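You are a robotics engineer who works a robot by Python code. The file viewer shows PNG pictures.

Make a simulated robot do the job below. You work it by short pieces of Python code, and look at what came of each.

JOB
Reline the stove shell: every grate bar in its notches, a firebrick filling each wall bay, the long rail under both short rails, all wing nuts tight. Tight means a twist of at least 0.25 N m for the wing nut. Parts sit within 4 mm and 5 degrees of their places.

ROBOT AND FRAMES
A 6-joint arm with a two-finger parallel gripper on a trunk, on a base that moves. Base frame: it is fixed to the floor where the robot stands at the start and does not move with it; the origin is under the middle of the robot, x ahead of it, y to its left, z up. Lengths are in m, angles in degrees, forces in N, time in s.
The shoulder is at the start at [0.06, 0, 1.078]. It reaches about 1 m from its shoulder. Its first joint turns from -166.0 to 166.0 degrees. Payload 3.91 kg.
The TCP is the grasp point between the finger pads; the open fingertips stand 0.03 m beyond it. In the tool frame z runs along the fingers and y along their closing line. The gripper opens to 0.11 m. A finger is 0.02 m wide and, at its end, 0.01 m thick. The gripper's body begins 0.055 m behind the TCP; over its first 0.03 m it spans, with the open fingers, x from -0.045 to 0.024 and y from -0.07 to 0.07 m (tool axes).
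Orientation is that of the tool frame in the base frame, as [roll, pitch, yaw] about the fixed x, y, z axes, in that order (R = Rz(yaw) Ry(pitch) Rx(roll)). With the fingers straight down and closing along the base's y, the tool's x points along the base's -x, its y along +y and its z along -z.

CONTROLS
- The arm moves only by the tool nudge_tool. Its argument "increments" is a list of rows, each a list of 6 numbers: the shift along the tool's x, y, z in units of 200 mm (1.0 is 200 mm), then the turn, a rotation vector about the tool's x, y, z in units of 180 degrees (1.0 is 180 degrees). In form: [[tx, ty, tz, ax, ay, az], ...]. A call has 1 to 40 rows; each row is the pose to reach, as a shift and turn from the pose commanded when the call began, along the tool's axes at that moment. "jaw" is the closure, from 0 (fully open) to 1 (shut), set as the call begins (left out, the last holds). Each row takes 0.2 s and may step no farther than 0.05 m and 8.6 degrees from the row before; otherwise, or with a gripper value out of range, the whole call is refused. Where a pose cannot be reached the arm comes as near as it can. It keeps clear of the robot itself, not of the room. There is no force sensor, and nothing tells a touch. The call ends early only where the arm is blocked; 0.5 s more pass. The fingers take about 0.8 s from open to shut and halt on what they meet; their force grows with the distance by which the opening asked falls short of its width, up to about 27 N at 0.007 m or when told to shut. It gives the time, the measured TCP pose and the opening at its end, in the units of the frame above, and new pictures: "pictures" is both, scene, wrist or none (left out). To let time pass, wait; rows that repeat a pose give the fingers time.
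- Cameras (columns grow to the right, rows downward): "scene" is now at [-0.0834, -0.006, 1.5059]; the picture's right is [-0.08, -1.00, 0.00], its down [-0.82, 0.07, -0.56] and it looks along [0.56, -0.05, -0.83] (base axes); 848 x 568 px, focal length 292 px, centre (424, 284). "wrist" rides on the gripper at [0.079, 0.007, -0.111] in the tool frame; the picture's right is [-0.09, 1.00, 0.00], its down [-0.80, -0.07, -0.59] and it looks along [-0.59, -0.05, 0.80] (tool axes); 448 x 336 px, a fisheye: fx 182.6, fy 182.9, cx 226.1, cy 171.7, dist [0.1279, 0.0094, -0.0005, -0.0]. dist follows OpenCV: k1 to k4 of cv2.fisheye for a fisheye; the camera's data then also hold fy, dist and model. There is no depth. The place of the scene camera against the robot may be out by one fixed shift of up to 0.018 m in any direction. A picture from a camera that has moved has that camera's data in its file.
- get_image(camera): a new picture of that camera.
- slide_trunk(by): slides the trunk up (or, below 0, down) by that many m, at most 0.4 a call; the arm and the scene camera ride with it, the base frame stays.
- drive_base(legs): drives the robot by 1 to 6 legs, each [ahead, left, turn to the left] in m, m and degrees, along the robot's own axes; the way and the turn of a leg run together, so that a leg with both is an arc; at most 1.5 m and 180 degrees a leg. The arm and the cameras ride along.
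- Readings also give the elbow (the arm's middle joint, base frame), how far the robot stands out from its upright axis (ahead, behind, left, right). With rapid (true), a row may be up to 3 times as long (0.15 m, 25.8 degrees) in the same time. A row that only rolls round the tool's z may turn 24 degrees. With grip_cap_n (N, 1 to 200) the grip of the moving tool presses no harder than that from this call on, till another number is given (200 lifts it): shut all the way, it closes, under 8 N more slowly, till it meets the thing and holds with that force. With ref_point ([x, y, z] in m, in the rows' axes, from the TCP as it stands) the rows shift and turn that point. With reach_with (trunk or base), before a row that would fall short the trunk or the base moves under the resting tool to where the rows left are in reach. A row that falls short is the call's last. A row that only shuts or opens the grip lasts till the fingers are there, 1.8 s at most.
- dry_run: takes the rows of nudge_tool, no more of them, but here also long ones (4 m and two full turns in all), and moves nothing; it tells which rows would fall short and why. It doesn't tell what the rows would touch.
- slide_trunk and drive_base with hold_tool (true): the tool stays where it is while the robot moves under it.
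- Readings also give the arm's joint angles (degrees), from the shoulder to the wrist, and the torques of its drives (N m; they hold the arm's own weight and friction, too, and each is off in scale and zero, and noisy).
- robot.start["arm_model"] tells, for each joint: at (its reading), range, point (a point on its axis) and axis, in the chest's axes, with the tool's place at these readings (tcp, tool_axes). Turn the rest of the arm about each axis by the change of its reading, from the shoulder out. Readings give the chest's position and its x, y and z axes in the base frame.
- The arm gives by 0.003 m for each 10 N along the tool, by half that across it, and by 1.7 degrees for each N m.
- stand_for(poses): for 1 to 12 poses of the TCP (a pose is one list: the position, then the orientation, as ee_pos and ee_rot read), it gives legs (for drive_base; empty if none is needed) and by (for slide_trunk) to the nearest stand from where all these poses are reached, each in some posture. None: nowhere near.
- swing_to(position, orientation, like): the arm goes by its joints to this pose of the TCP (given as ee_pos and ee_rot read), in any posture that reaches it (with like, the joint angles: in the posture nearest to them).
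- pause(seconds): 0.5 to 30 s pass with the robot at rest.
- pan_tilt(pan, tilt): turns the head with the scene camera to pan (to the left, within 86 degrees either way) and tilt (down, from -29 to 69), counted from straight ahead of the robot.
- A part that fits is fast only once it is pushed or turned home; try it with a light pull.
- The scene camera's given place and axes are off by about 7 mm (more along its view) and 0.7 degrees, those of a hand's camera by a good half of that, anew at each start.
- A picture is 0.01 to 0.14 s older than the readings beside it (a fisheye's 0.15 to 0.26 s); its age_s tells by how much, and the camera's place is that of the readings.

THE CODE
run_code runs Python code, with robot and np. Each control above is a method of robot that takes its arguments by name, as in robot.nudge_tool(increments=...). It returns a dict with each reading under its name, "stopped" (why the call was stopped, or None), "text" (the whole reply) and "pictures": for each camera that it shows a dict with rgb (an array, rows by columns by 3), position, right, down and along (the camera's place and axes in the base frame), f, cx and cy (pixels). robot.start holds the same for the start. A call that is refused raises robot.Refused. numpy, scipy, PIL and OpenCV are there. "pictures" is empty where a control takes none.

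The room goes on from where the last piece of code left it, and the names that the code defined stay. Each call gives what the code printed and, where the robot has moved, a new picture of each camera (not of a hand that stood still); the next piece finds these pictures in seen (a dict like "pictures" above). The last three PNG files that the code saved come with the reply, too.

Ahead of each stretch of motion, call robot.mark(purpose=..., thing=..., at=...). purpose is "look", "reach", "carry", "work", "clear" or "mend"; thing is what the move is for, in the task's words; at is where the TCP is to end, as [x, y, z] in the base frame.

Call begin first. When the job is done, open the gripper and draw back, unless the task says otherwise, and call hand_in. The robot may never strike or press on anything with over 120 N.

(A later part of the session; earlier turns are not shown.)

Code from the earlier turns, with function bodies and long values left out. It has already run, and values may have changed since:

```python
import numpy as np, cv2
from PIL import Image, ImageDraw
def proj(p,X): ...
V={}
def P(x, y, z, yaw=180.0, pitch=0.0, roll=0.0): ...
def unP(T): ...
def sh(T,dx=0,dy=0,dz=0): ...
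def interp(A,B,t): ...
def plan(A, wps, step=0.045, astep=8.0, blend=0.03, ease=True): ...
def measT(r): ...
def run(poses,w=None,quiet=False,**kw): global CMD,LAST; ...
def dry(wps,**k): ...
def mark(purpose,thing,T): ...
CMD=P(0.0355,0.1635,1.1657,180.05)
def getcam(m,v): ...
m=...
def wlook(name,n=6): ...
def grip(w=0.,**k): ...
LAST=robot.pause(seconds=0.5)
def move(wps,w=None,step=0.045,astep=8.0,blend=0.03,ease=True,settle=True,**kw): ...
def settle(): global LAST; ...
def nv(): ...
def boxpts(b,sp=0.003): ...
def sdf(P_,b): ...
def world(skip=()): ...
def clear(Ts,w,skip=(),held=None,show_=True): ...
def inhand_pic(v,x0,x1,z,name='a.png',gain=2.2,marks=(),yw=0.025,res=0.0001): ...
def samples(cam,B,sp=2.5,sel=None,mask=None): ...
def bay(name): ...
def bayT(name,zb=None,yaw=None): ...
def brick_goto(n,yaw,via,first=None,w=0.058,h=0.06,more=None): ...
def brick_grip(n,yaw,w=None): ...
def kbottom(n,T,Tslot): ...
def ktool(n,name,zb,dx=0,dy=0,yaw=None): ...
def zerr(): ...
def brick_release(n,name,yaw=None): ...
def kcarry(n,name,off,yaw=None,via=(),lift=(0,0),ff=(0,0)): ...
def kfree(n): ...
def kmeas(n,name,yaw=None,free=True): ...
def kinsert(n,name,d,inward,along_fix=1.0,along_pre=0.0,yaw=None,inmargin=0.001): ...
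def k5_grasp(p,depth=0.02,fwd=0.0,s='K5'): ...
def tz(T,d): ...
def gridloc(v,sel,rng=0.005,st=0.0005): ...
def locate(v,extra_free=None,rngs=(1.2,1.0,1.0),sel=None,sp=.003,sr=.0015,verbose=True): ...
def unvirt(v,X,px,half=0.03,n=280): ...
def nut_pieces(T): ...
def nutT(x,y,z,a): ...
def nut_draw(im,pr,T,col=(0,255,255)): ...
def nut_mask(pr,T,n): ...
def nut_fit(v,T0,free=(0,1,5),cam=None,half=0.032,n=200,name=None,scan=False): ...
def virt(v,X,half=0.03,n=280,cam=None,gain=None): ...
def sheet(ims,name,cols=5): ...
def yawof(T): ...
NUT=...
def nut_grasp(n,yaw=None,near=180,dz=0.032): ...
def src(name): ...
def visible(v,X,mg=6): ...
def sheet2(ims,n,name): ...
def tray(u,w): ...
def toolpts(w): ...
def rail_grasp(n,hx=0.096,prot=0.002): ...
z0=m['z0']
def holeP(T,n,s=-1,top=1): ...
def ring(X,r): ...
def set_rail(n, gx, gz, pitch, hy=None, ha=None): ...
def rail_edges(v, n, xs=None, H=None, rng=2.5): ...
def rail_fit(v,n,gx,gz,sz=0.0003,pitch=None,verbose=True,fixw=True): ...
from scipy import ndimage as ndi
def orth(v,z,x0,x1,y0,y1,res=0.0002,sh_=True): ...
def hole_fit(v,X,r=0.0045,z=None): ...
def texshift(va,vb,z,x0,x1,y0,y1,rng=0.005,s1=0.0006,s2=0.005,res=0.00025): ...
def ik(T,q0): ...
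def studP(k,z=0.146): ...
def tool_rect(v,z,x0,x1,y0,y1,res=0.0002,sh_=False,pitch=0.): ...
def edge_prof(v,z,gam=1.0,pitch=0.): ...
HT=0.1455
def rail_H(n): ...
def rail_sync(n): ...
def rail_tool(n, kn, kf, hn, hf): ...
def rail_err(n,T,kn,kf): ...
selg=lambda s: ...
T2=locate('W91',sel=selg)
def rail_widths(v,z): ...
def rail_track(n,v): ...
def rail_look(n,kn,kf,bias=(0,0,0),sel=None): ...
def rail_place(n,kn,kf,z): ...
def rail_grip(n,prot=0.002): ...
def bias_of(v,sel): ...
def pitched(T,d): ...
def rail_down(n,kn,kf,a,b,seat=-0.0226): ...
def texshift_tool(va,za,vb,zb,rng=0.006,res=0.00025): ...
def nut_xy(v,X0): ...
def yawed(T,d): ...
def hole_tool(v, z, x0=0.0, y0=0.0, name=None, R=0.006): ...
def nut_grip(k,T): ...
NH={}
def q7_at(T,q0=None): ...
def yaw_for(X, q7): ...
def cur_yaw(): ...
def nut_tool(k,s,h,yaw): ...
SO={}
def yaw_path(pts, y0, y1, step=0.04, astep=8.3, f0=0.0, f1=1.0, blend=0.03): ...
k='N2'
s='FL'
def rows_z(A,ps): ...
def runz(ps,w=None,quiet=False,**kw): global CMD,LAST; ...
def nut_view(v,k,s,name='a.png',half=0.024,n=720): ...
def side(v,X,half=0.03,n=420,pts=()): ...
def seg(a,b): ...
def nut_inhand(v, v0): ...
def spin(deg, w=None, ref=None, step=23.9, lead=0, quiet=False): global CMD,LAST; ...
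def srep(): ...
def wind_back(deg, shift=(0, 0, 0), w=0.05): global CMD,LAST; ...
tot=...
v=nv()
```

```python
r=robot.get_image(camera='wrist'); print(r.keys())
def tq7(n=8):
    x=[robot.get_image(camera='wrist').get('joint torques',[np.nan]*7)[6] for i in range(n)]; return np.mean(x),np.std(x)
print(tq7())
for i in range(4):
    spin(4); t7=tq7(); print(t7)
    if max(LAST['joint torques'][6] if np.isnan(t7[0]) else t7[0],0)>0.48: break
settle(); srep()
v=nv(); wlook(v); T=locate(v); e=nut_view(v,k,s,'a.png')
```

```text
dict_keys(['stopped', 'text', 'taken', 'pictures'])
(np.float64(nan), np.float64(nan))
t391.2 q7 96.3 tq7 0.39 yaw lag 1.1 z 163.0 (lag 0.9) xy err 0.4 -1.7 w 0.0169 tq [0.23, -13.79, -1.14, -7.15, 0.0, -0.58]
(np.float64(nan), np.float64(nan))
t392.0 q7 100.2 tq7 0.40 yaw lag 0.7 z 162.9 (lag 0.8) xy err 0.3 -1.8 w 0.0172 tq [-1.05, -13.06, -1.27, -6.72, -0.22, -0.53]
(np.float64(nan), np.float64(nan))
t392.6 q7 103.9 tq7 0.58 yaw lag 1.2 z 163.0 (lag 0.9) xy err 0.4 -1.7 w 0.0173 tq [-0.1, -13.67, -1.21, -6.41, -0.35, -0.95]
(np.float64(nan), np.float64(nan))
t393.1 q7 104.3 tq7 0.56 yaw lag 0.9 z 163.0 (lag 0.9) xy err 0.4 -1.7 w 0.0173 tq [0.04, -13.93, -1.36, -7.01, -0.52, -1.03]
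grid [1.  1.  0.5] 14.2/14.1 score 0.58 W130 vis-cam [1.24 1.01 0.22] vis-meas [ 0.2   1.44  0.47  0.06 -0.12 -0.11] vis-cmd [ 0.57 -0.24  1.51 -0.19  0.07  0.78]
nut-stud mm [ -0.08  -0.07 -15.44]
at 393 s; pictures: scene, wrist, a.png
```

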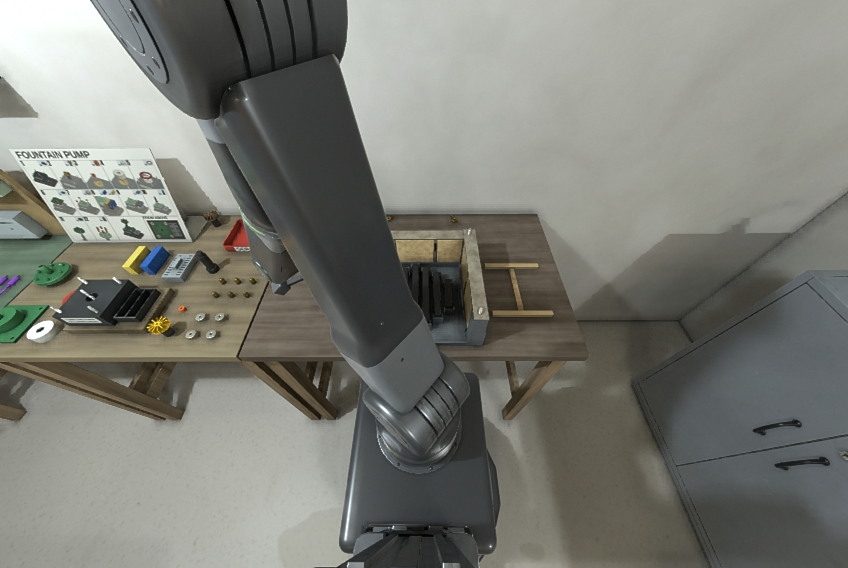

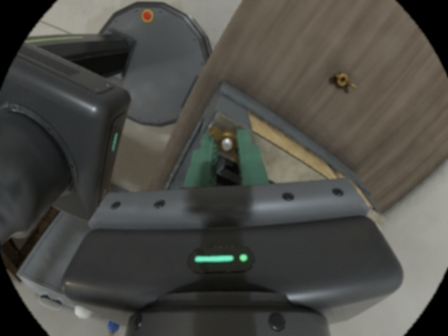

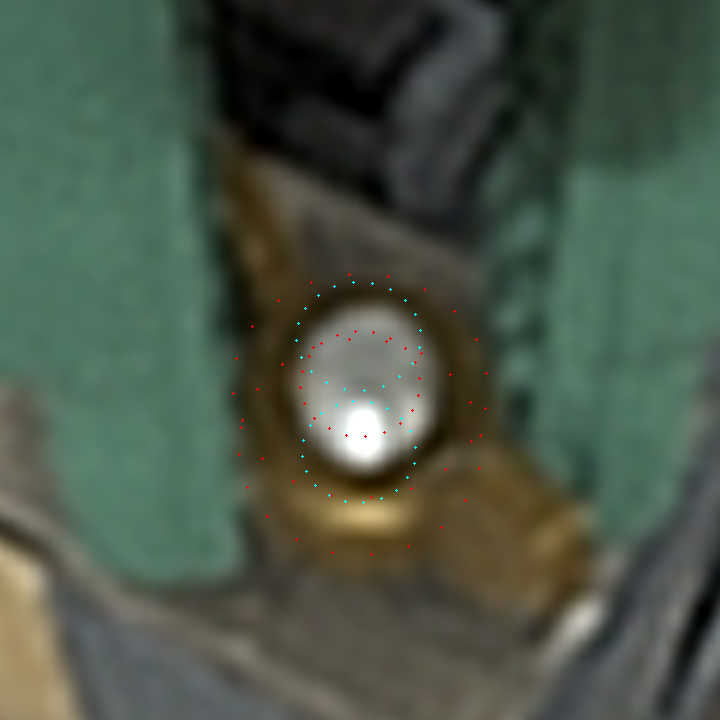

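```python
mark('clear','wing nut',sh(CMD,dz=0.04)); grip(0.034,quiet=True)
v=nv(); wlook(v); T=locate(v); Tn,im,c_=nut_fit(v,nutT(*(studP(s,0.129)+SO[s]),yawof(CMD)+28),free=(0,1,2,5),name='b.png'); print(Tn[:3,3]-studP(s,0),yawof(Tn),c_)
NUT['N2']=Tn; DONE={'FL':'N2'}
k='N1'; yg=192+22; G=P(*NUT[k][:2,3],z0+0.032,yg); c0=CMD[:3,3].copy(); g=G[:3,3]
ps=yaw_path([(c0+[0,0,0.035],0.025),np.r_[g[:2],c0[2]+0.03]+[-0.02,-0.02,0],g+[0,0,0.09],(g+[0,0,0.035],0.035)],cur_yaw(),yg,f0=0.15,f1=0.9)
print(len(ps)); c=clear(ps[2:],0.034); t_=robot.dry_run(increments=rows_z(CMD,ps))['text']; print(t_)
assert min(x[0] for x in c.values())>0.003 and 'every row' in t_
mark('reach','wing nut',G); runz(ps); settle()
v=nv(); wlook(v); locate(v); T,im,c_=nut_fit(v,NUT[k],name='a.png'); print(T[:3,3].round(4),yawof(T),c_)
```

```text
grid [1.5 1.  1.5] 13.5/13.2 score 0.54 W131 vis-cam [0.98 1.52 2.49] vis-meas [ 1.28  2.99  2.09  0.02  0.09 -0.11] vis-cmd [ 1.35  1.38  2.92 -0.26  0.13  0.09]
[ 0.0015 -0.0007  0.1247] 158.42736449215792 0.02088286355137825
17
{'fing': (17.1, 'stud'), 'body': (41.1, 'R3')}
every row is in reach
t398.2 cmd [ -0.0088   0.2758   0.8693 214.      -0.       0.    ] err mm [ 0.9 -2.8 -1. ] deg [-0.14  0.39 -0.  ] w 0.0339 q [-47.9, 49.6, 0.0, 94.2, 0.3, 36.4, 13.5] tq [-0.25, -23.6, -1.1, -5.31, -0.68, -0.14, 0.06]
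grid [ 2.5  0.5 -0.5] 11.9/11.4 score 0.58 W132 vis-cam [ 2.79  0.65 -0.58] vis-meas [ 2.78  0.91 -0.16  0.01  0.02  0.07] vis-cmd [ 3.68 -1.85 -1.18 -0.13  0.41  0.07]
[-0.0074  0.2747  0.8023] 11.243597881646746 0.01968139037489891
at 399 s; pictures: scene, wrist, b.png, a.png
```

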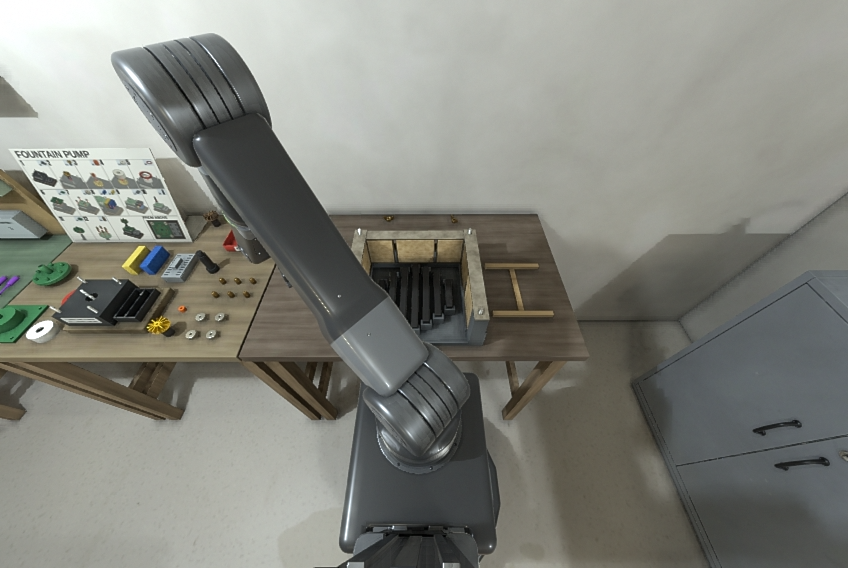

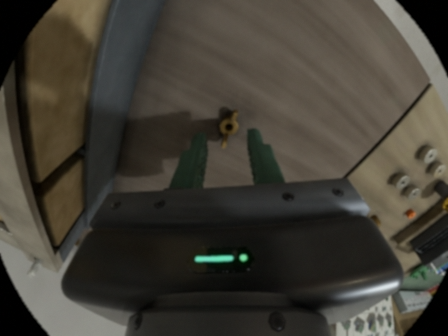

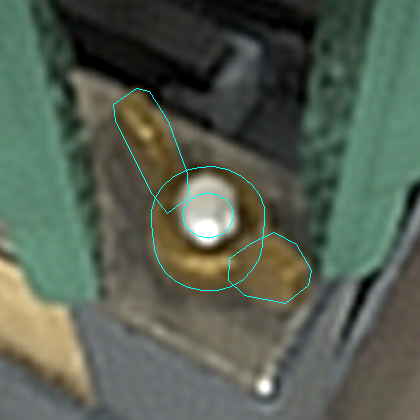

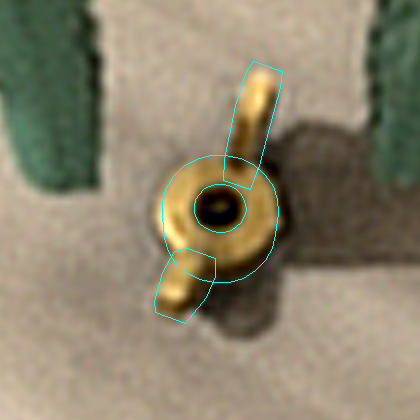

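```python
v,hz=nut_grip(k,T)
h=hole_tool(v,hz-0.009,name='b.png'); print(h,hz); assert 0.0145<LAST['grip_width']<0.018 and np.hypot(*h)<0.004
s='FR'; NH[k]=np.array([h[0],h[1]*.5,hz]); VG=v
X=studP(s,HT+0.0335); y1,q=yaw_for(X,-168); print(y1,q,cur_yaw())
Hh=nut_tool(k,s,0.032,y1); c0=CMD[:3,3].copy(); zc=z0+0.215
ps=yaw_path([(c0+[0,0,0.03],0.03),np.r_[c0[:2],zc]+[-0.005,-0.015,0],np.r_[Hh[:2,3],zc+0.008],(Hh[:3,3],0.02)],cur_yaw(),y1,f0=0.2,f1=0.95,step=0.045)
print(len(ps)); c=clear(ps[2:],0.016); t_=robot.dry_run(increments=rows_z(CMD,ps))['text']; print(t_)
print('gap to first nut',min(np.linalg.norm(T_[:2,3]-studP('FL')[:2]) for T_ in ps))
assert min(x[0] for x in c.values())>0.003 and 'every row' in t_
mark('carry','wing nut',nut_tool(k,s,-0.011,y1))
runz(ps); settle()
v=nv(); wlook(v); T=locate(v); e=nut_view(v,k,s)
```

```text
t399.8 cmd [ -0.0111   0.2766   0.8355 214.      -0.       0.    ] err mm [ 0.1 -1.7  0.5] deg [-0.14  0.39 -0.  ] w 0.0339 q [-48.3, 53.6, 0.0, 93.9, 0.3, 32.7, 13.8] tq [-0.18, -24.63, -1.34, -4.89, -0.67, -0.17, 0.05]
t400.5 cmd [ -0.0111   0.2766   0.8355 214.      -0.       0.    ] err mm [-0.4 -1.8  0.7] deg [-0.17 -0.11  0.2 ] w 0.0157 q [-48.5, 53.5, 0.0, 94.4, -0.4, 32.1, 14.6] tq [-0.09, -23.93, -1.14, -4.91, -0.67, -0.14, -0.03]
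grid [ 2.5  0.5 -0. ] 11.0/10.5 score 0.57 W133 vis-cam [ 3.7   0.16 -0.69] vis-meas [ 4.37  1.07 -0.59 -0.04 -0.04 -0.18] vis-cmd [ 3.95 -0.71  0.11 -0.21 -0.15  0.02]
tool z over table 0.0333 0.0337
[0.0007 0.0005] 0.033505557349545745
331.1656168631797 [ 16.7926  18.3084   0.     124.1321   0.0011  37.5589 -16.8344] 213.99999999999997
21
{'body': (48.1, 'R3'), 'fing': (33.0, 'stud')}
every row is in reach
gap to first nut 0.08520328434093469
t406.2 cmd [ -0.1336  -0.169    1.0133 331.1656  -0.       0.    ] err mm [-0.3  0.6  3.4] deg [ 0.18 -0.1  -0.17] w 0.0157 q [16.9, 12.3, 0.0, 122.0, 0.2, 45.6, -168.1] tq [-0.07, -10.21, -1.28, -6.75, -0.86, -0.23, -0.02]
grid [-0.5  3.  -1. ] 19.5/18.7 score 0.51 W134 vis-cam [-0.55  3.34 -1.94] vis-meas [-0.31  1.28 -1.93 -0.03 -0.1  -0.07] vis-cmd [-0.73  1.8   1.35  0.15 -0.19 -0.24]
nut-stud mm [-0.62  1.88 33.35]
at 407 s; pictures: scene, wrist, b.png, a.png
```

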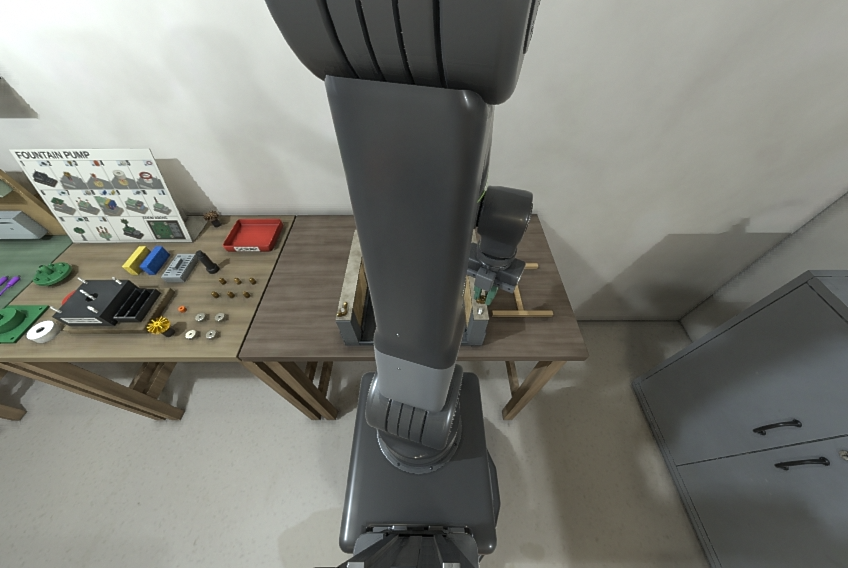

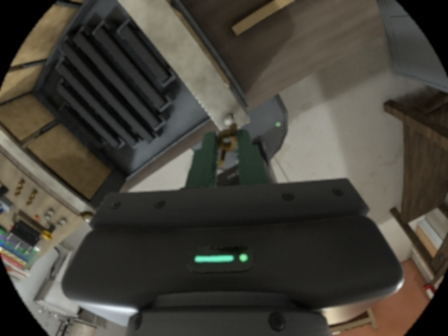

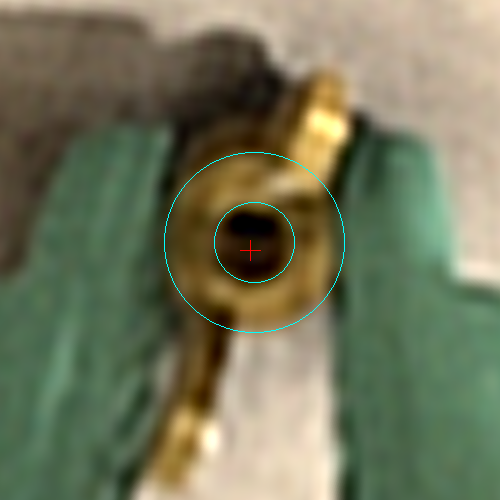

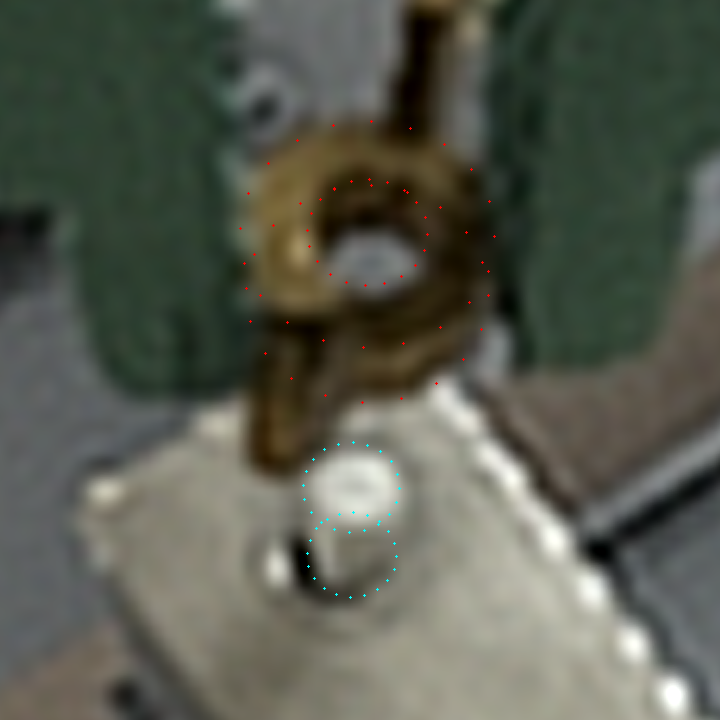

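```python
SO[s]=getcam(m,v)['toolT'][:3,:3]@np.array([-0.0001,-0.0002,0]); SO[s][2]=0; e=nut_view(v,k,s,None); c_=-e*np.array([.6,.8,1])
runz([sh(CMD,c_[0]*.5,c_[1]*.5,-0.008),sh(CMD,c_[0],c_[1],-0.019),sh(CMD,c_[0],c_[1],-0.027),sh(CMD,c_[0],c_[1],0.002-e[2])]); settle()
v=nv(); wlook(v); T=locate(v); e=nut_view(v,k,s)
```

```text
nut-stud mm [-0.63  1.66 33.35]
t407.8 cmd [ -0.1332  -0.1703   0.982  331.1656  -0.       0.    ] err mm [-0.2 -0.8  0.3] deg [ 0.18 -0.1  -0.17] w 0.0157 q [17.4, 17.8, 0.0, 124.0, 0.4, 38.1, -168.7] tq [-0.03, -12.44, -1.03, -6.21, -0.8, -0.25, -0.01]
grid [-1.   2.  -0.5] 19.2/18.5 score 0.49 W135 vis-cam [-1.15  2.53 -0.95] vis-meas [-0.33  1.41  0.31 -0.   -0.04 -0.09] vis-cmd [-0.27  0.37  0.34  0.17 -0.13 -0.26]
nut-stud mm [ 0.17 -1.08  0.99]
at 408 s; pictures: scene, wrist, a.png
```

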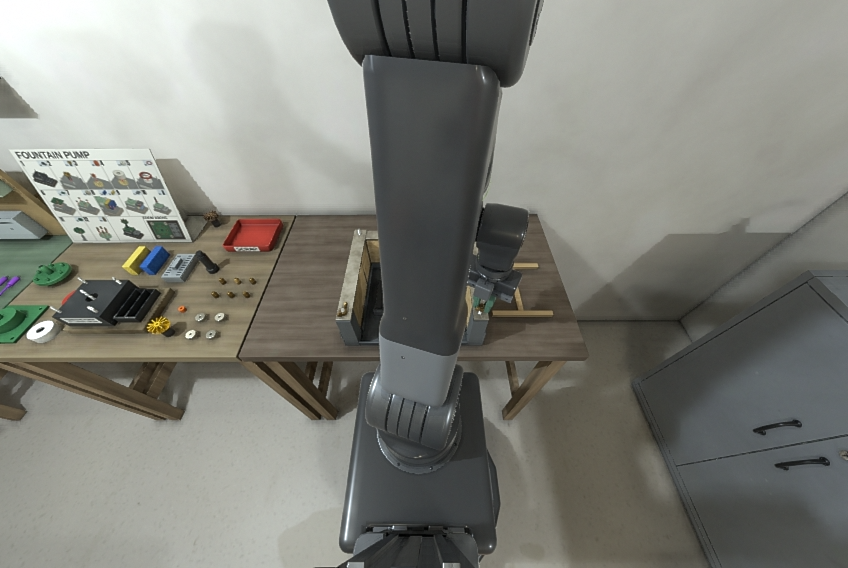

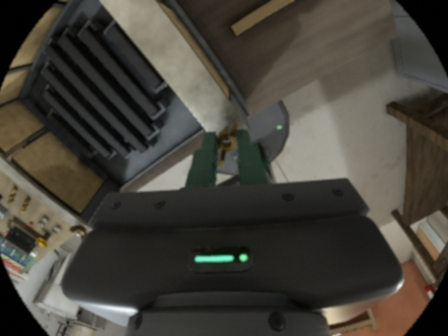

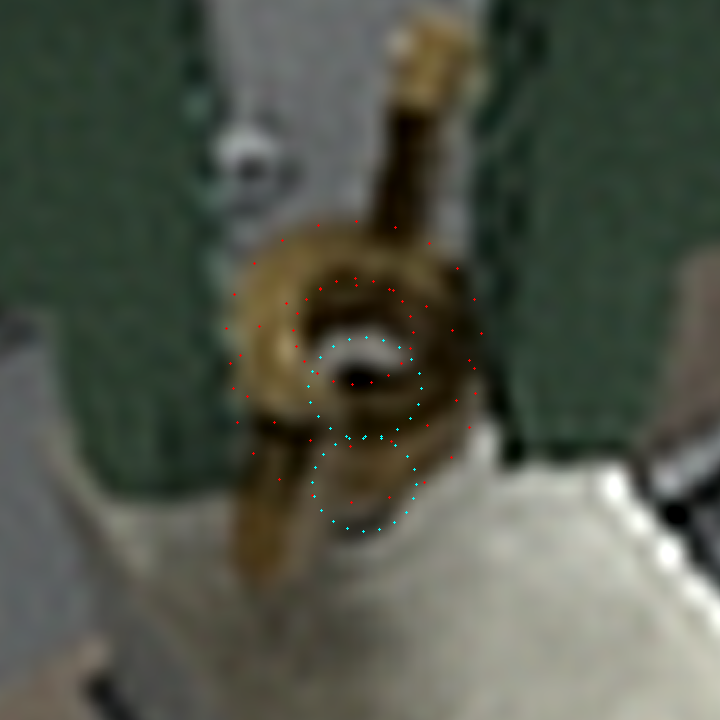

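```python
code='''
def nut_on(k,s,e,cxy,stop=-0.0109,press=0.0025):
    z0e=zerr(); C0=CMD.copy(); at=lambda h:sh(C0,cxy[0],cxy[1],h-e[2])
    run([at(e[2]-0.0012),at(-0.002),at(-0.0045)]); print('lag',round(z0e,1),round(zerr(),1))
    if zerr()-z0e>1.8: settle(); return False
    run([at(-0.007),at(-0.0095),at(stop-press*.5),at(stop-press)]); print('lag',round(zerr(),1)); return True
'''
open('lib33.py','w').write(code); exec(code)
mark('work','wing nut',nut_tool(k,s,-0.0165,y1))
ok=nut_on(k,s,e,(-0.0001,0.0005)); settle(); srep()
v=nv(); wlook(v); T=locate(v); e=nut_view(v,k,s); print(ok,nut_inhand(v,'W135'))
```

```text
t409.3 cmd [ -0.1333  -0.1698   0.9765 331.1656  -0.       0.    ] err mm [-0.1 -1.3  1.1] deg [ 0.18 -0.1  -0.17] w 0.0157 q [17.4, 18.6, 0.0, 124.3, 0.4, 37.1, -168.7] tq [-0.34, -11.86, -1.29, -5.92, -0.88, -0.2, 0.06]
lag 0.4 1.4
t410.3 cmd [ -0.1333  -0.1698   0.9676 331.1656  -0.       0.    ] err mm [ 0.6 -0.7  5.4] deg [ 0.13 -0.18 -0.17] w 0.0157 q [17.3, 19.8, 0.0, 124.6, 0.4, 35.4, -168.6] tq [0.41, -8.55, -1.15, -3.08, -0.44, -0.11, -0.07]
lag 4.8
t410.8 q7 -168.7 tq7 -0.07 yaw lag -0.2 z 170.0 (lag 4.8) xy err 0.6 -0.7 w 0.0157 tq [0.56, -9.28, -1.32, -3.58, -0.52, 0.0]
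grid [-0.   2.5 -0.5] 19.4/18.4 score 0.49 W136 vis-cam [ 0.2   2.7  -1.29] vis-meas [ 0.09  1.1  -1.16  0.    0.29 -0.01] vis-cmd [ 0.64  0.4   4.26  0.12 -0.12 -0.18]
nut-stud mm [ 0.98 -0.59 -9.48]
True (np.float64(-0.2), np.float64(0.2), 0.86)
at 411 s; pictures: scene, wrist, a.png
```

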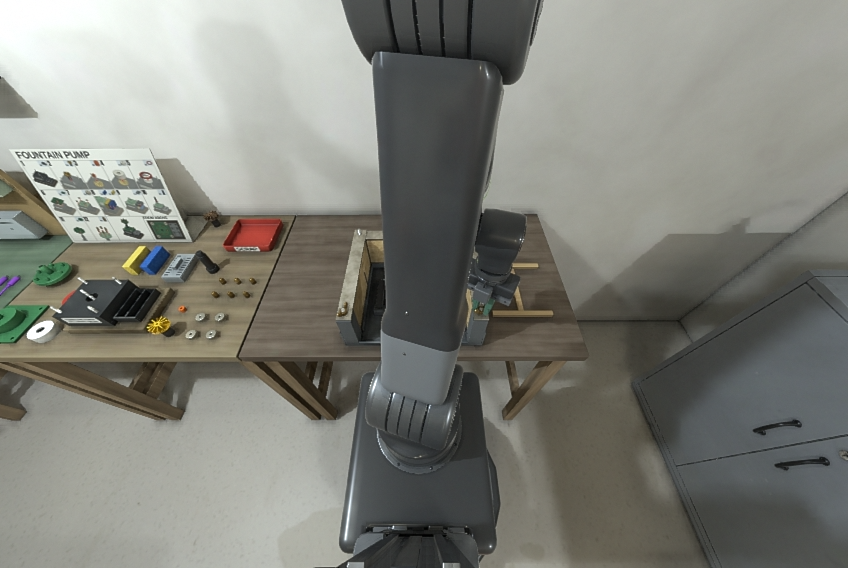

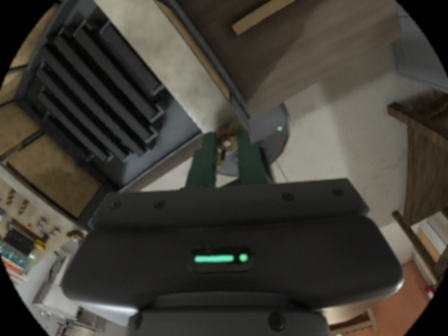

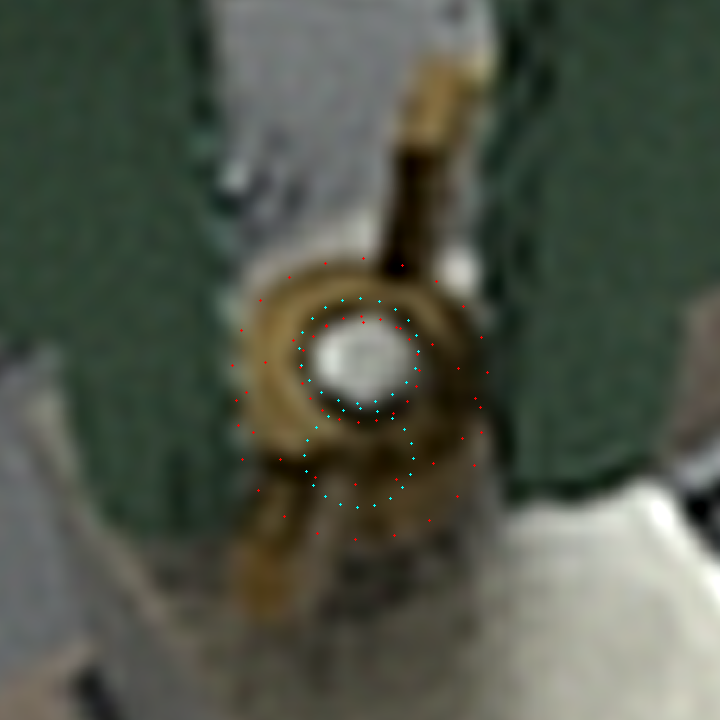

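```python
spin(337,ref=[0.0005,0.0002,0.])
wind_back(338,(0.0004,0,0.0006))
spin(338,w=0.0,lead=1); settle(); srep()
v=nv(); wlook(v); T=locate(v); e=nut_view(v,k,s)
```

```text
t414.2 q7 168.1 tq7 0.02 yaw lag 0.2 z 168.1 (lag 2.8) xy err 0.6 -0.2 w 0.0158 tq [-0.4, -11.18, -1.31, -5.44, -0.7, -0.51]
rows 16 t418.3 q7 -169.6 tq7 0.04 yaw lag 0.2 z 167.3 (lag 1.5) xy err 0.6 -2.7 w 0.0500 tq [-0.1, -12.01, -1.25, -5.53, -0.8, -0.33]
t422.4 q7 168.9 tq7 -0.02 yaw lag -0.2 z 166.3 (lag 0.4) xy err -0.2 -0.1 w 0.0162 tq [0.2, -13.25, -1.07, -8.19, -1.26, -1.17]
t422.9 q7 169.1 tq7 0.11 yaw lag -0.2 z 166.2 (lag 0.3) xy err -0.2 -0.0 w 0.0162 tq [-0.2, -13.93, -1.33, -7.86, -1.39, -1.4]
grid [0.5 0.5 1. ] 19.0/18.5 score 0.50 W137 vis-cam [0.68 0.95 0.59] vis-meas [-0.26 -0.12  0.16  0.02  0.08 -0.12] vis-cmd [-0.46 -0.13  0.98  0.07  0.58 -0.29]
nut-stud mm [ -0.08  -1.07 -12.16]
at 423 s; pictures: scene, wrist, a.png
```

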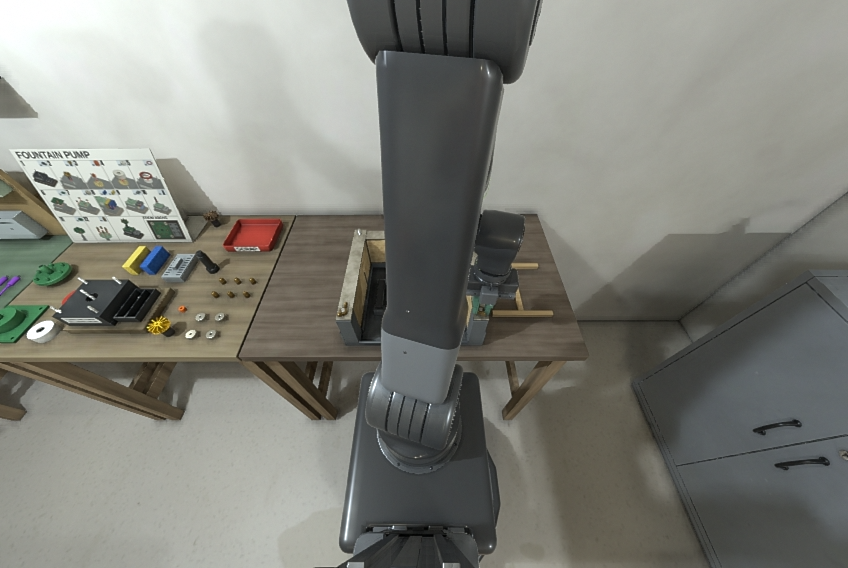

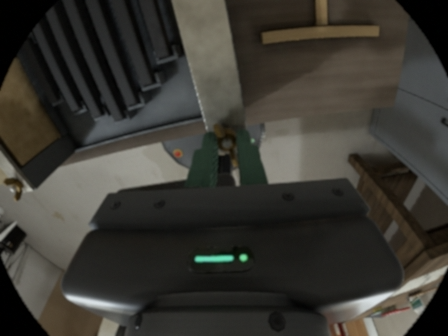

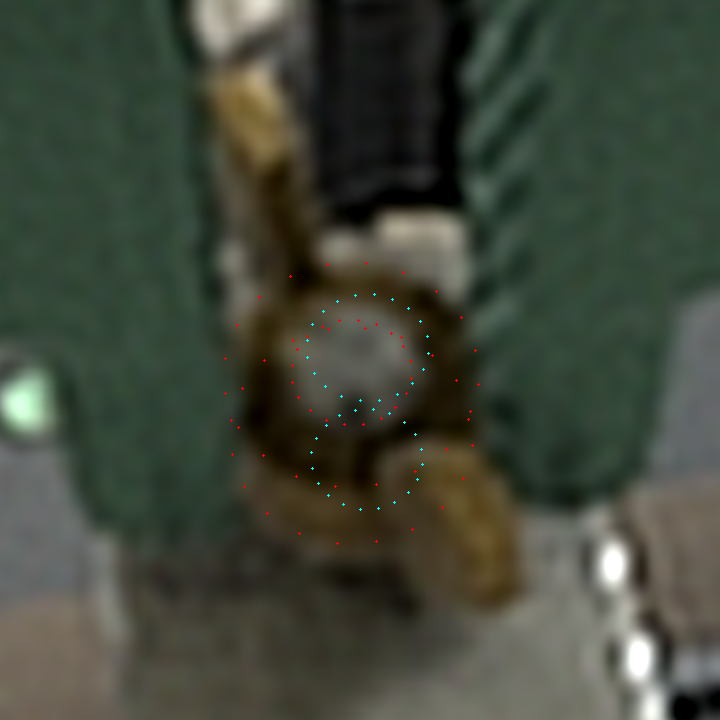

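```python
code='''
def wing_delta(v,zb=0.0325):
    c=getcam(m,v); Tt=c['toolT']; a=cv2.GaussianBlur(V[v]['f32'].astype(np.float32),(0,0),0.3); R,G,B=a[...,0],a[...,1],a[...,2]; y=np.clip((np.minimum(R,G*1.3)-B)/(R+B+20),0,.4)*(R>G*1.02)
    ds=np.arange(-50,50.1,1); sc=[]
    pts=np.array([(r,h) for r,h in((.013,.012),(.015,.015),(.015,.019),(.017,.017),(.017,.021),(.019,.018))])
    for d in ds:
        u=np.array([np.cos(np.radians(d)),-np.sin(np.radians(d))]); Q=np.array([[sg*r*u[0],sg*r*u[1],zb-h] for sg in(1,-1) for r,h in pts]); uv=proj(c,Q@Tt[:3,:3].T+Tt[:3,3]).astype(np.float32)
        sc.append(cv2.remap(y.astype(np.float32),uv[None,:,0],uv[None,:,1],cv2.INTER_LINEAR).mean())
    sc=ndi.gaussian_filter1d(np.array(sc),2); return float(ds[sc.argmax()]),round(float(sc.max()),2)
'''
open('lib34.py','w').write(code); exec(code)
for v_ in('W118','W122','W124','W125','W126','W127','W128','W129','W130','W131','W133','W136','W137'): print(v_,wing_delta(v_),end='; ')
print()
dl=wing_delta('W137')[0]; B=180+dl+22; print(dl,B); TOT=657
wind_back(B,(0,0.0005,-0.0012)); spin(B,w=0.0,lead=1); settle(); TOT+=B
v=nv(); wlook(v); d2=wing_delta(v)[0]; TOT-=d2+22; print(d2,TOT)
if d2<4 and abs(LAST['joint torques'][6])<0.17:
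    wind_back(338,(0,0,-0.0009)); spin(338,w=0.0,lead=1); settle(); srep(); TOT+=338
    v=nv(); wlook(v); d3=wing_delta(v)[0]; TOT-=d3-d2-22; print(d3,TOT)
T=locate(v); e=nut_view(v,k,s)
```

```text
W118 (-23.0, 0.33); W122 (-23.0, 0.28); W124 (-21.0, 0.26); W125 (-23.0, 0.29); W126 (4.0, 0.26); W127 (20.0, 0.27); W128 (-23.0, 0.23); W129 (27.0, 0.22); W130 (28.0, 0.22); W131 (32.0, 0.3); W133 (-23.0, 0.29); W136 (-23.0, 0.25); W137 (20.0, 0.28); 
20.0 222.0
rows 11 t425.9 q7 -53.2 tq7 -0.05 yaw lag 0.2 z 165.9 (lag 1.2) xy err -0.3 -1.6 w 0.0495 tq [-0.53, -11.82, -1.18, -5.16, -0.66, -0.15]
t429.2 q7 168.7 tq7 0.08 yaw lag -0.4 z 164.3 (lag -0.4) xy err -1.7 -1.5 w 0.0162 tq [-0.37, -13.22, -1.29, -7.96, -1.01, -0.96]
-21.0 878.0
rows 16 t433.7 q7 -169.4 tq7 0.05 yaw lag 0.0 z 164.8 (lag 1.0) xy err -0.3 -1.6 w 0.0499 tq [0.49, -12.03, -1.59, -5.82, -0.82, -0.3]
t438.1 q7 168.6 tq7 0.03 yaw lag -0.1 z 163.8 (lag -0.0) xy err 0.3 -2.3 w 0.0167 tq [-0.28, -14.31, -0.84, -7.3, -1.19, -0.55]
t438.6 q7 168.5 tq7 -0.02 yaw lag 0.0 z 163.5 (lag -0.3) xy err 0.3 -2.3 w 0.0167 tq [-0.19, -13.98, -1.2, -7.29, -1.16, -0.57]
2.0 1215.0
grid [-0. -0. -1.] 19.1/18.8 score 0.51 W139 vis-cam [ 0.18  0.46 -1.23] vis-meas [ 1.27  1.29  0.1   0.24  0.12 -0.06] vis-cmd [ 1.58 -0.98  0.02  0.26  0.22 -0.02]
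nut-stud mm [  2.16  -1.31 -15.23]
at 439 s; pictures: scene, wrist, a.png
```

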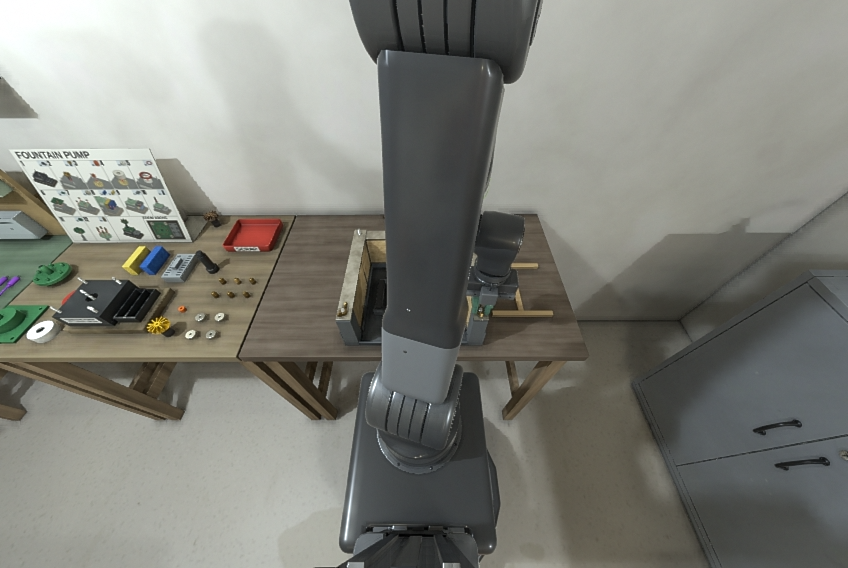

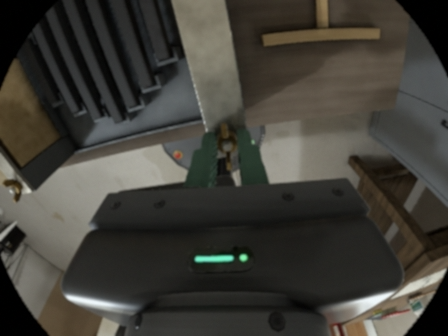

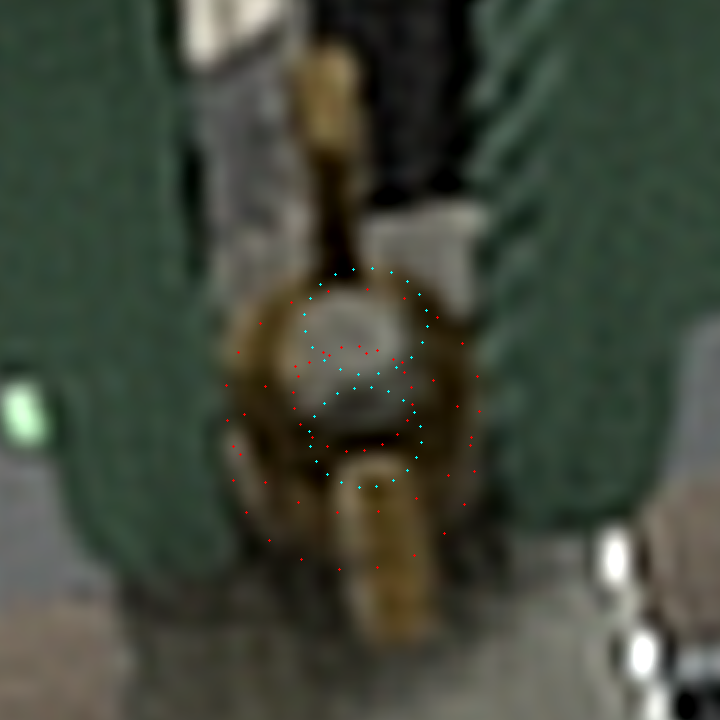

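```python
code='''
def tighten(first,target=0.5):
    global TOT
    spin(first,w=0.0,lead=1); TOT+=first
    while LAST['joint angles'][6]<168:
        t7=LAST['joint torques'][6]; lag=(yawof(measT(LAST))-yawof(CMD)+180)%360-180; est=(t7+lag/1.7)/2 if t7>0.12 else t7
        if t7>=target-0.03 and est>=target-0.06: settle(); srep(); return True
        d=23.9 if t7<0.14 else float(np.clip((target+0.04-est)/0.025,4,15)); d=min(d,170.5-LAST['joint angles'][6]); spin(d); TOT+=d
    settle(); srep(); return False
'''
open('lib35.py','w').write(code); exec(code)
wind_back(339,(-0.0003,0.0004,-0.0008))
ok=tighten(95); print(ok,TOT)
v=nv(); wlook(v); print(wing_delta(v)); T=locate(v); e=nut_view(v,k,s)
```

```text
rows 16 t442.8 q7 -170.1 tq7 -0.08 yaw lag -0.3 z 163.2 (lag 0.2) xy err 0.5 -2.0 w 0.0499 tq [0.65, -11.75, -1.44, -5.69, -0.64, -0.25]
t444.7 q7 -74.7 tq7 0.00 yaw lag 0.0 z 163.5 (lag 0.6) xy err -0.3 -2.2 w 0.0160 tq [-1.87, -13.19, -0.88, -5.26, -0.16, -0.18]
t445.2 q7 -50.5 tq7 0.05 yaw lag -0.1 z 163.6 (lag 0.6) xy err -0.5 -2.0 w 0.0160 tq [-1.35, -12.69, -1.37, -5.38, 0.02, 0.05]
t446.1 q7 -26.7 tq7 -0.04 yaw lag -0.2 z 163.3 (lag 0.3) xy err -0.6 -1.8 w 0.0160 tq [-1.35, -13.04, -1.12, -5.25, 0.19, 0.11]
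t446.9 q7 -2.8 tq7 0.10 yaw lag -0.3 z 163.5 (lag 0.5) xy err -1.1 -1.1 w 0.0160 tq [-1.2, -14.2, -1.38, -6.99, -0.48, -0.7]
t447.7 q7 21.1 tq7 0.03 yaw lag -0.2 z 163.2 (lag 0.2) xy err -0.9 -0.9 w 0.0160 tq [-1.49, -13.94, -1.16, -6.7, -0.61, -0.65]
t448.2 q7 44.2 tq7 0.06 yaw lag 0.0 z 163.2 (lag 0.3) xy err -0.7 -0.7 w 0.0160 tq [-0.38, -13.69, -0.85, -7.91, -0.9, -0.8]
t448.8 q7 67.5 tq7 0.23 yaw lag 0.3 z 162.9 (lag -0.1) xy err -0.7 -1.1 w 0.0160 tq [-0.12, -14.52, -1.36, -6.94, -1.01, -0.47]
t449.6 q7 81.0 tq7 0.22 yaw lag 0.3 z 163.0 (lag 0.0) xy err -0.7 -1.6 w 0.0164 tq [0.5, -14.48, -1.35, -7.1, -0.86, -0.64]
t450.1 q7 94.0 tq7 0.45 yaw lag 0.8 z 163.1 (lag 0.2) xy err 0.3 -2.4 w 0.0166 tq [0.75, -13.48, -1.49, -7.76, -0.71, -0.51]
t450.6 q7 97.8 tq7 0.27 yaw lag 1.1 z 162.9 (lag -0.1) xy err 0.2 -2.5 w 0.0166 tq [0.31, -13.37, -1.03, -7.0, -0.15, -0.44]
t451.2 q7 101.8 tq7 0.68 yaw lag 1.2 z 163.0 (lag 0.1) xy err 0.3 -2.4 w 0.0165 tq [-0.2, -12.73, -1.21, -6.57, -0.03, -0.47]
t451.7 q7 102.1 tq7 0.41 yaw lag 1.0 z 163.2 (lag 0.2) xy err 0.3 -2.4 w 0.0166 tq [-0.86, -13.32, -1.24, -6.38, 0.24, -0.14]
True 1488.1312115655153
(27.0, 0.22)
grid [ 0.5  2.5 -1. ] 18.8/18.3 score 0.52 W140 vis-cam [ 0.08  1.94 -1.62] vis-meas [ 0.3   2.09 -3.18 -0.01 -0.06  0.1 ] vis-cmd [ 0.57 -0.3  -2.76  0.05  0.25  1.07]
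nut-stud mm [  0.71   0.46 -18.8 ]
at 452 s; pictures: scene, wrist, a.png
```

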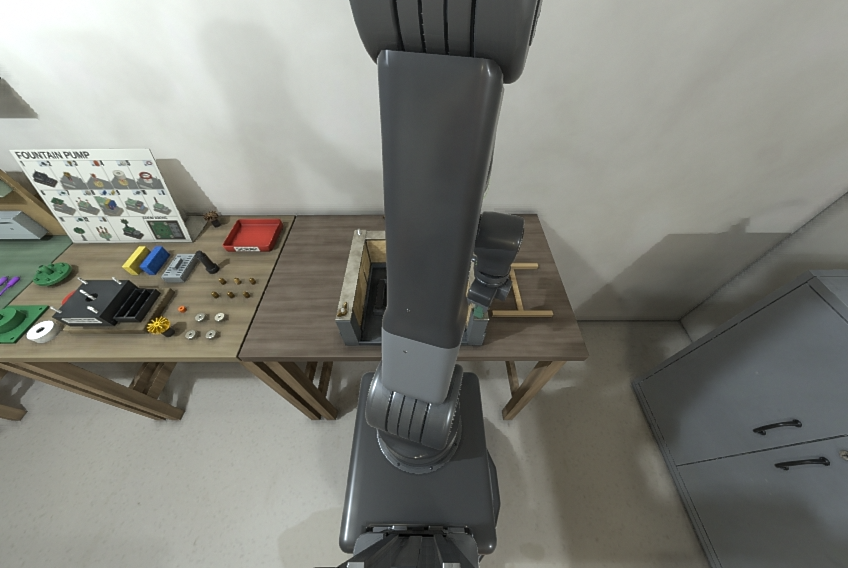

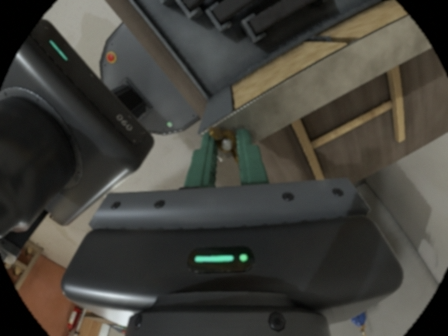

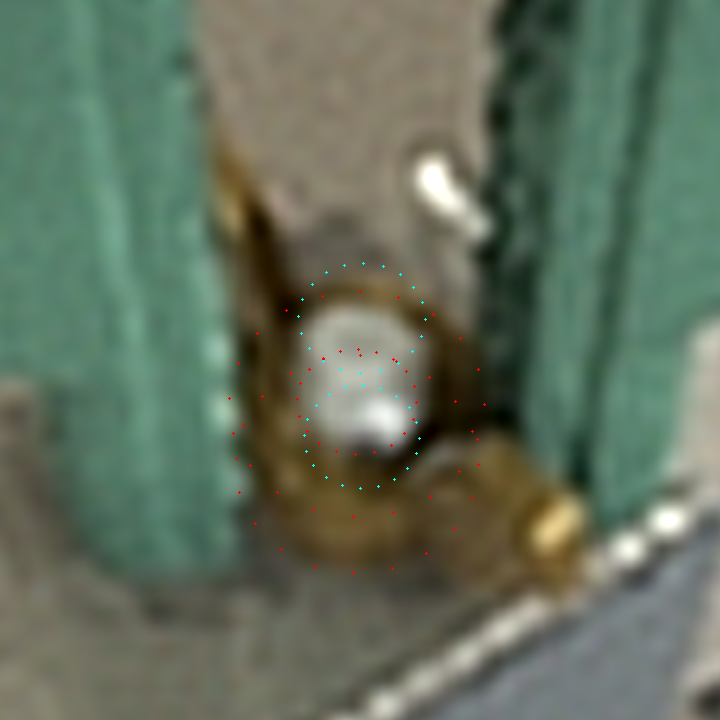

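```python
mark('clear','wing nut',sh(CMD,dz=0.04)); grip(0.034,quiet=True)
v=nv(); wlook(v); T=locate(v); Tn,im,c_=nut_fit(v,nutT(*(studP(s,0.129)+SO[s]),yawof(CMD)+28),free=(0,1,5),name='b.png'); print(Tn[:3,3]-studP(s,0),yawof(Tn),c_)
NUT['N1']=Tn; DONE['FR']='N1'
def nut_grasp2(Tn,yaw,pitch,hc=0.0055,dep=0.0278):
    # the nut's axis, hc above its base, meets the tool's axis dep beyond the TCP
    G=P(0,0,0,yaw,pitch); G[:3,3]=Tn[:3,3]+[0,0,hc]-G[:3,2]*dep; return G
k='N3'; G=nut_grasp2(NUT[k],190,-10); print(unP(G)); clear([G,sh(G,dz=0.035)],0.034)
up=sh(CMD,dz=0.05); mid=interp(up,sh(G,dz=0.175),0.8); mid[2,3]=z0+0.215
wps=[(sh(CMD,dz=0.03),0.025),up,mid,sh(G,dz=0.10,dx=-0.004),(sh(G,dz=0.035),0.035)]
ps=plan(CMD,wps,blend=0.03); c=clear(ps[2:],0.034); t_=dry(wps,blend=0.03); print(t_,len(ps))
```

```text
grid [ 1.5  1.5 -2.5] 18.7/18.4 score 0.54 W141 vis-cam [ 1.35  0.43 -3.43] vis-meas [ 0.62 -0.93 -2.6  -0.02  0.02  0.23] vis-cmd [ 1.36 -0.45 -1.38  0.04  0.33  0.09]
[0.0005 0.0003 0.129 ] 94.20963422663849 0.016750652343034744
[  0.342   -0.1469   0.8352 190.     -10.       0.    ]
{'body': (9.1, 'WALL'), 'wrist': (30.5, 'WALL'), 'fing': (34.4, 'WALL')}
{'fing': (34.4, 'WALL'), 'body': (9.1, 'WALL'), 'wrist': (30.5, 'WALL')}
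every row is in reach 21
at 453 s; pictures: scene, wrist, b.png
```

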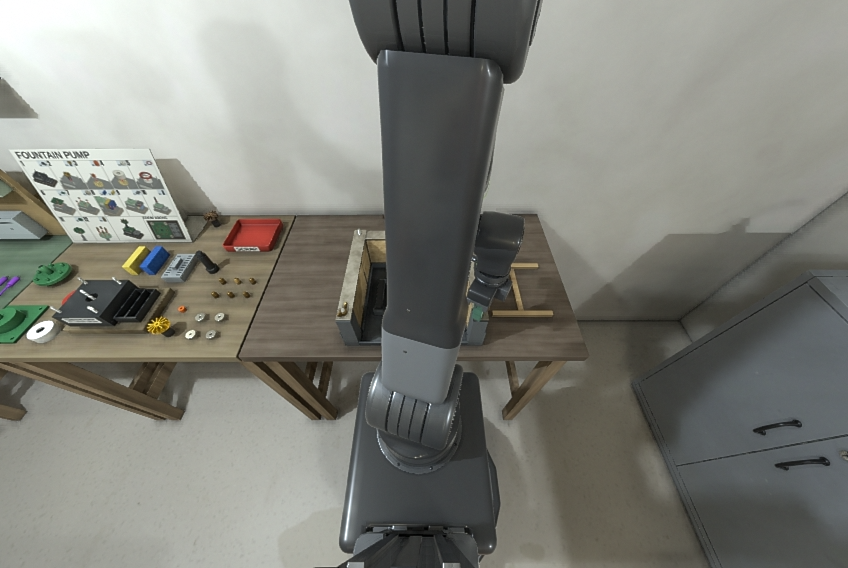

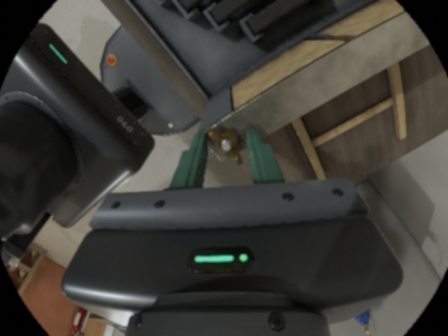

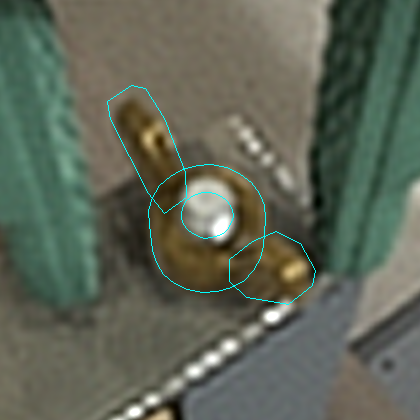

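```python
ims=[]
for v_ in('W91','W92'):
    a,xs,ys=orth(v_,z0,0.30,0.46,-0.22,0.16,0.0006,False); g=ndi.gaussian_filter(a.mean(2),(2,8),order=(1,0)); 
    print(v_,[(round(ys[j],2),round(xs[np.argmin(g[:,j])],4)) for j in range(40,620,90)]); ims.append(Image.fromarray(np.clip(a*1.3,0,255).astype(np.uint8)))
sheet2(ims,2,'a.png')
print([ (b[0],b[1],b[2]) for b in world() if b[0]=='WALL'])
```

```text
W91 [(np.float64(0.14), np.float64(0.4426)), (np.float64(0.08), np.float64(0.388)), (np.float64(0.03), np.float64(0.3886)), (np.float64(-0.03), np.float64(0.3892)), (np.float64(-0.08), np.float64(0.3892)), (np.float64(-0.13), np.float64(0.3892)), (np.float64(-0.19), np.float64(0.3898))]
W92 [(np.float64(0.14), np.float64(0.3898)), (np.float64(0.08), np.float64(0.3904)), (np.float64(0.03), np.float64(0.3904)), (np.float64(-0.03), np.float64(0.391)), (np.float64(-0.08), np.float64(0.391)), (np.float64(-0.13), np.float64(0.391)), (np.float64(-0.19), np.float64(0.3916))]
[('WALL', array([0.896, 0.   , 1.   ]), array([0.5, 3. , 1.5]))]
at 453 s; pictures: a.png
```

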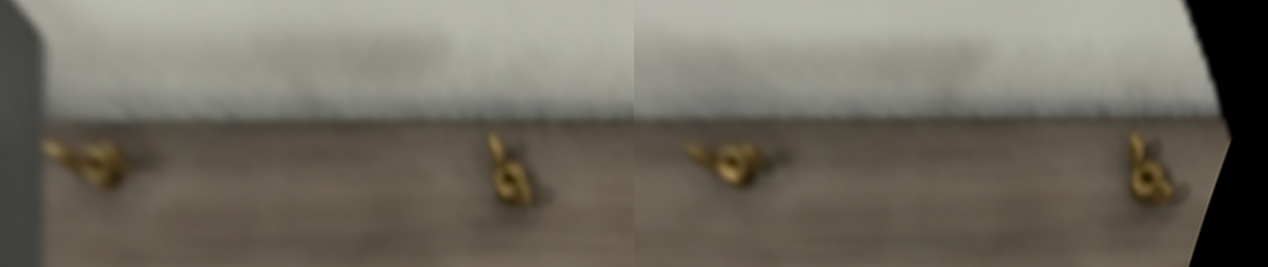

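```python
PIT=-13.
G=nut_grasp2(NUT[k],190,PIT,hc=0.0058); print(unP(G))
up=sh(CMD,dz=0.05); mid=interp(up,sh(G,dz=0.175),0.8); mid[2,3]=z0+0.215
wps=[(sh(CMD,dz=0.03),0.025),up,mid,sh(G,dz=0.10,dx=-0.008),(sh(G,dz=0.035,dx=-0.002),0.03)]
ps=plan(CMD,wps,blend=0.03); c=clear(ps[2:]+[G],0.034); t_=dry(wps,blend=0.03); print(t_,len(ps))
assert min(x[0] for x in c.values())>0.008 and 'every row' in t_
mark('reach','wing nut',G); move(wps,blend=0.03); settle()
v=nv(); wlook(v); locate(v); T,im,c_=nut_fit(v,NUT[k],name='a.png'); print(T[:3,3].round(4),yawof(T),c_)
T2,im,c_=nut_fit(v,NUT[k],free=(0,1,2,5)); print(T2[:3,3].round(4),yawof(T2),c_)
```

```text
[  0.3406  -0.1472   0.8352 190.     -13.       0.    ]
{'fing': (33.9, 'stud'), 'body': (13.8, 'WALL'), 'wrist': (37.7, 'WALL')}
every row is in reach 21
t458.4 cmd [  0.3386  -0.1472   0.8702 190.     -13.       0.    ] err mm [ 1.9 -0.7  2.8] deg [ 0.08  0.12 -0.38] w 0.034 q [5.1, 67.4, 0.0, 50.1, 4.4, 49.9, -17.3] tq [0.09, -31.83, -1.21, -9.03, -0.97, -0.32, -0.03]
Traceback (most recent call last):
  File "code176", line 8, in <module>
    v=nv(); wlook(v); locate(v); T,im,c_=nut_fit(v,NUT[k],name='a.png'); print(T[:3,3].round(4),yawof(T),c_)
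                      ~~~~~~^^^
cv2.error: OpenCV(4.12.0) /io/opencv/modules/imgproc/src/imgwarp.cpp:1703: error: (-215:Assertion failed) !_map1.empty() in function 'remap'
at 459 s; pictures: scene, wrist
```

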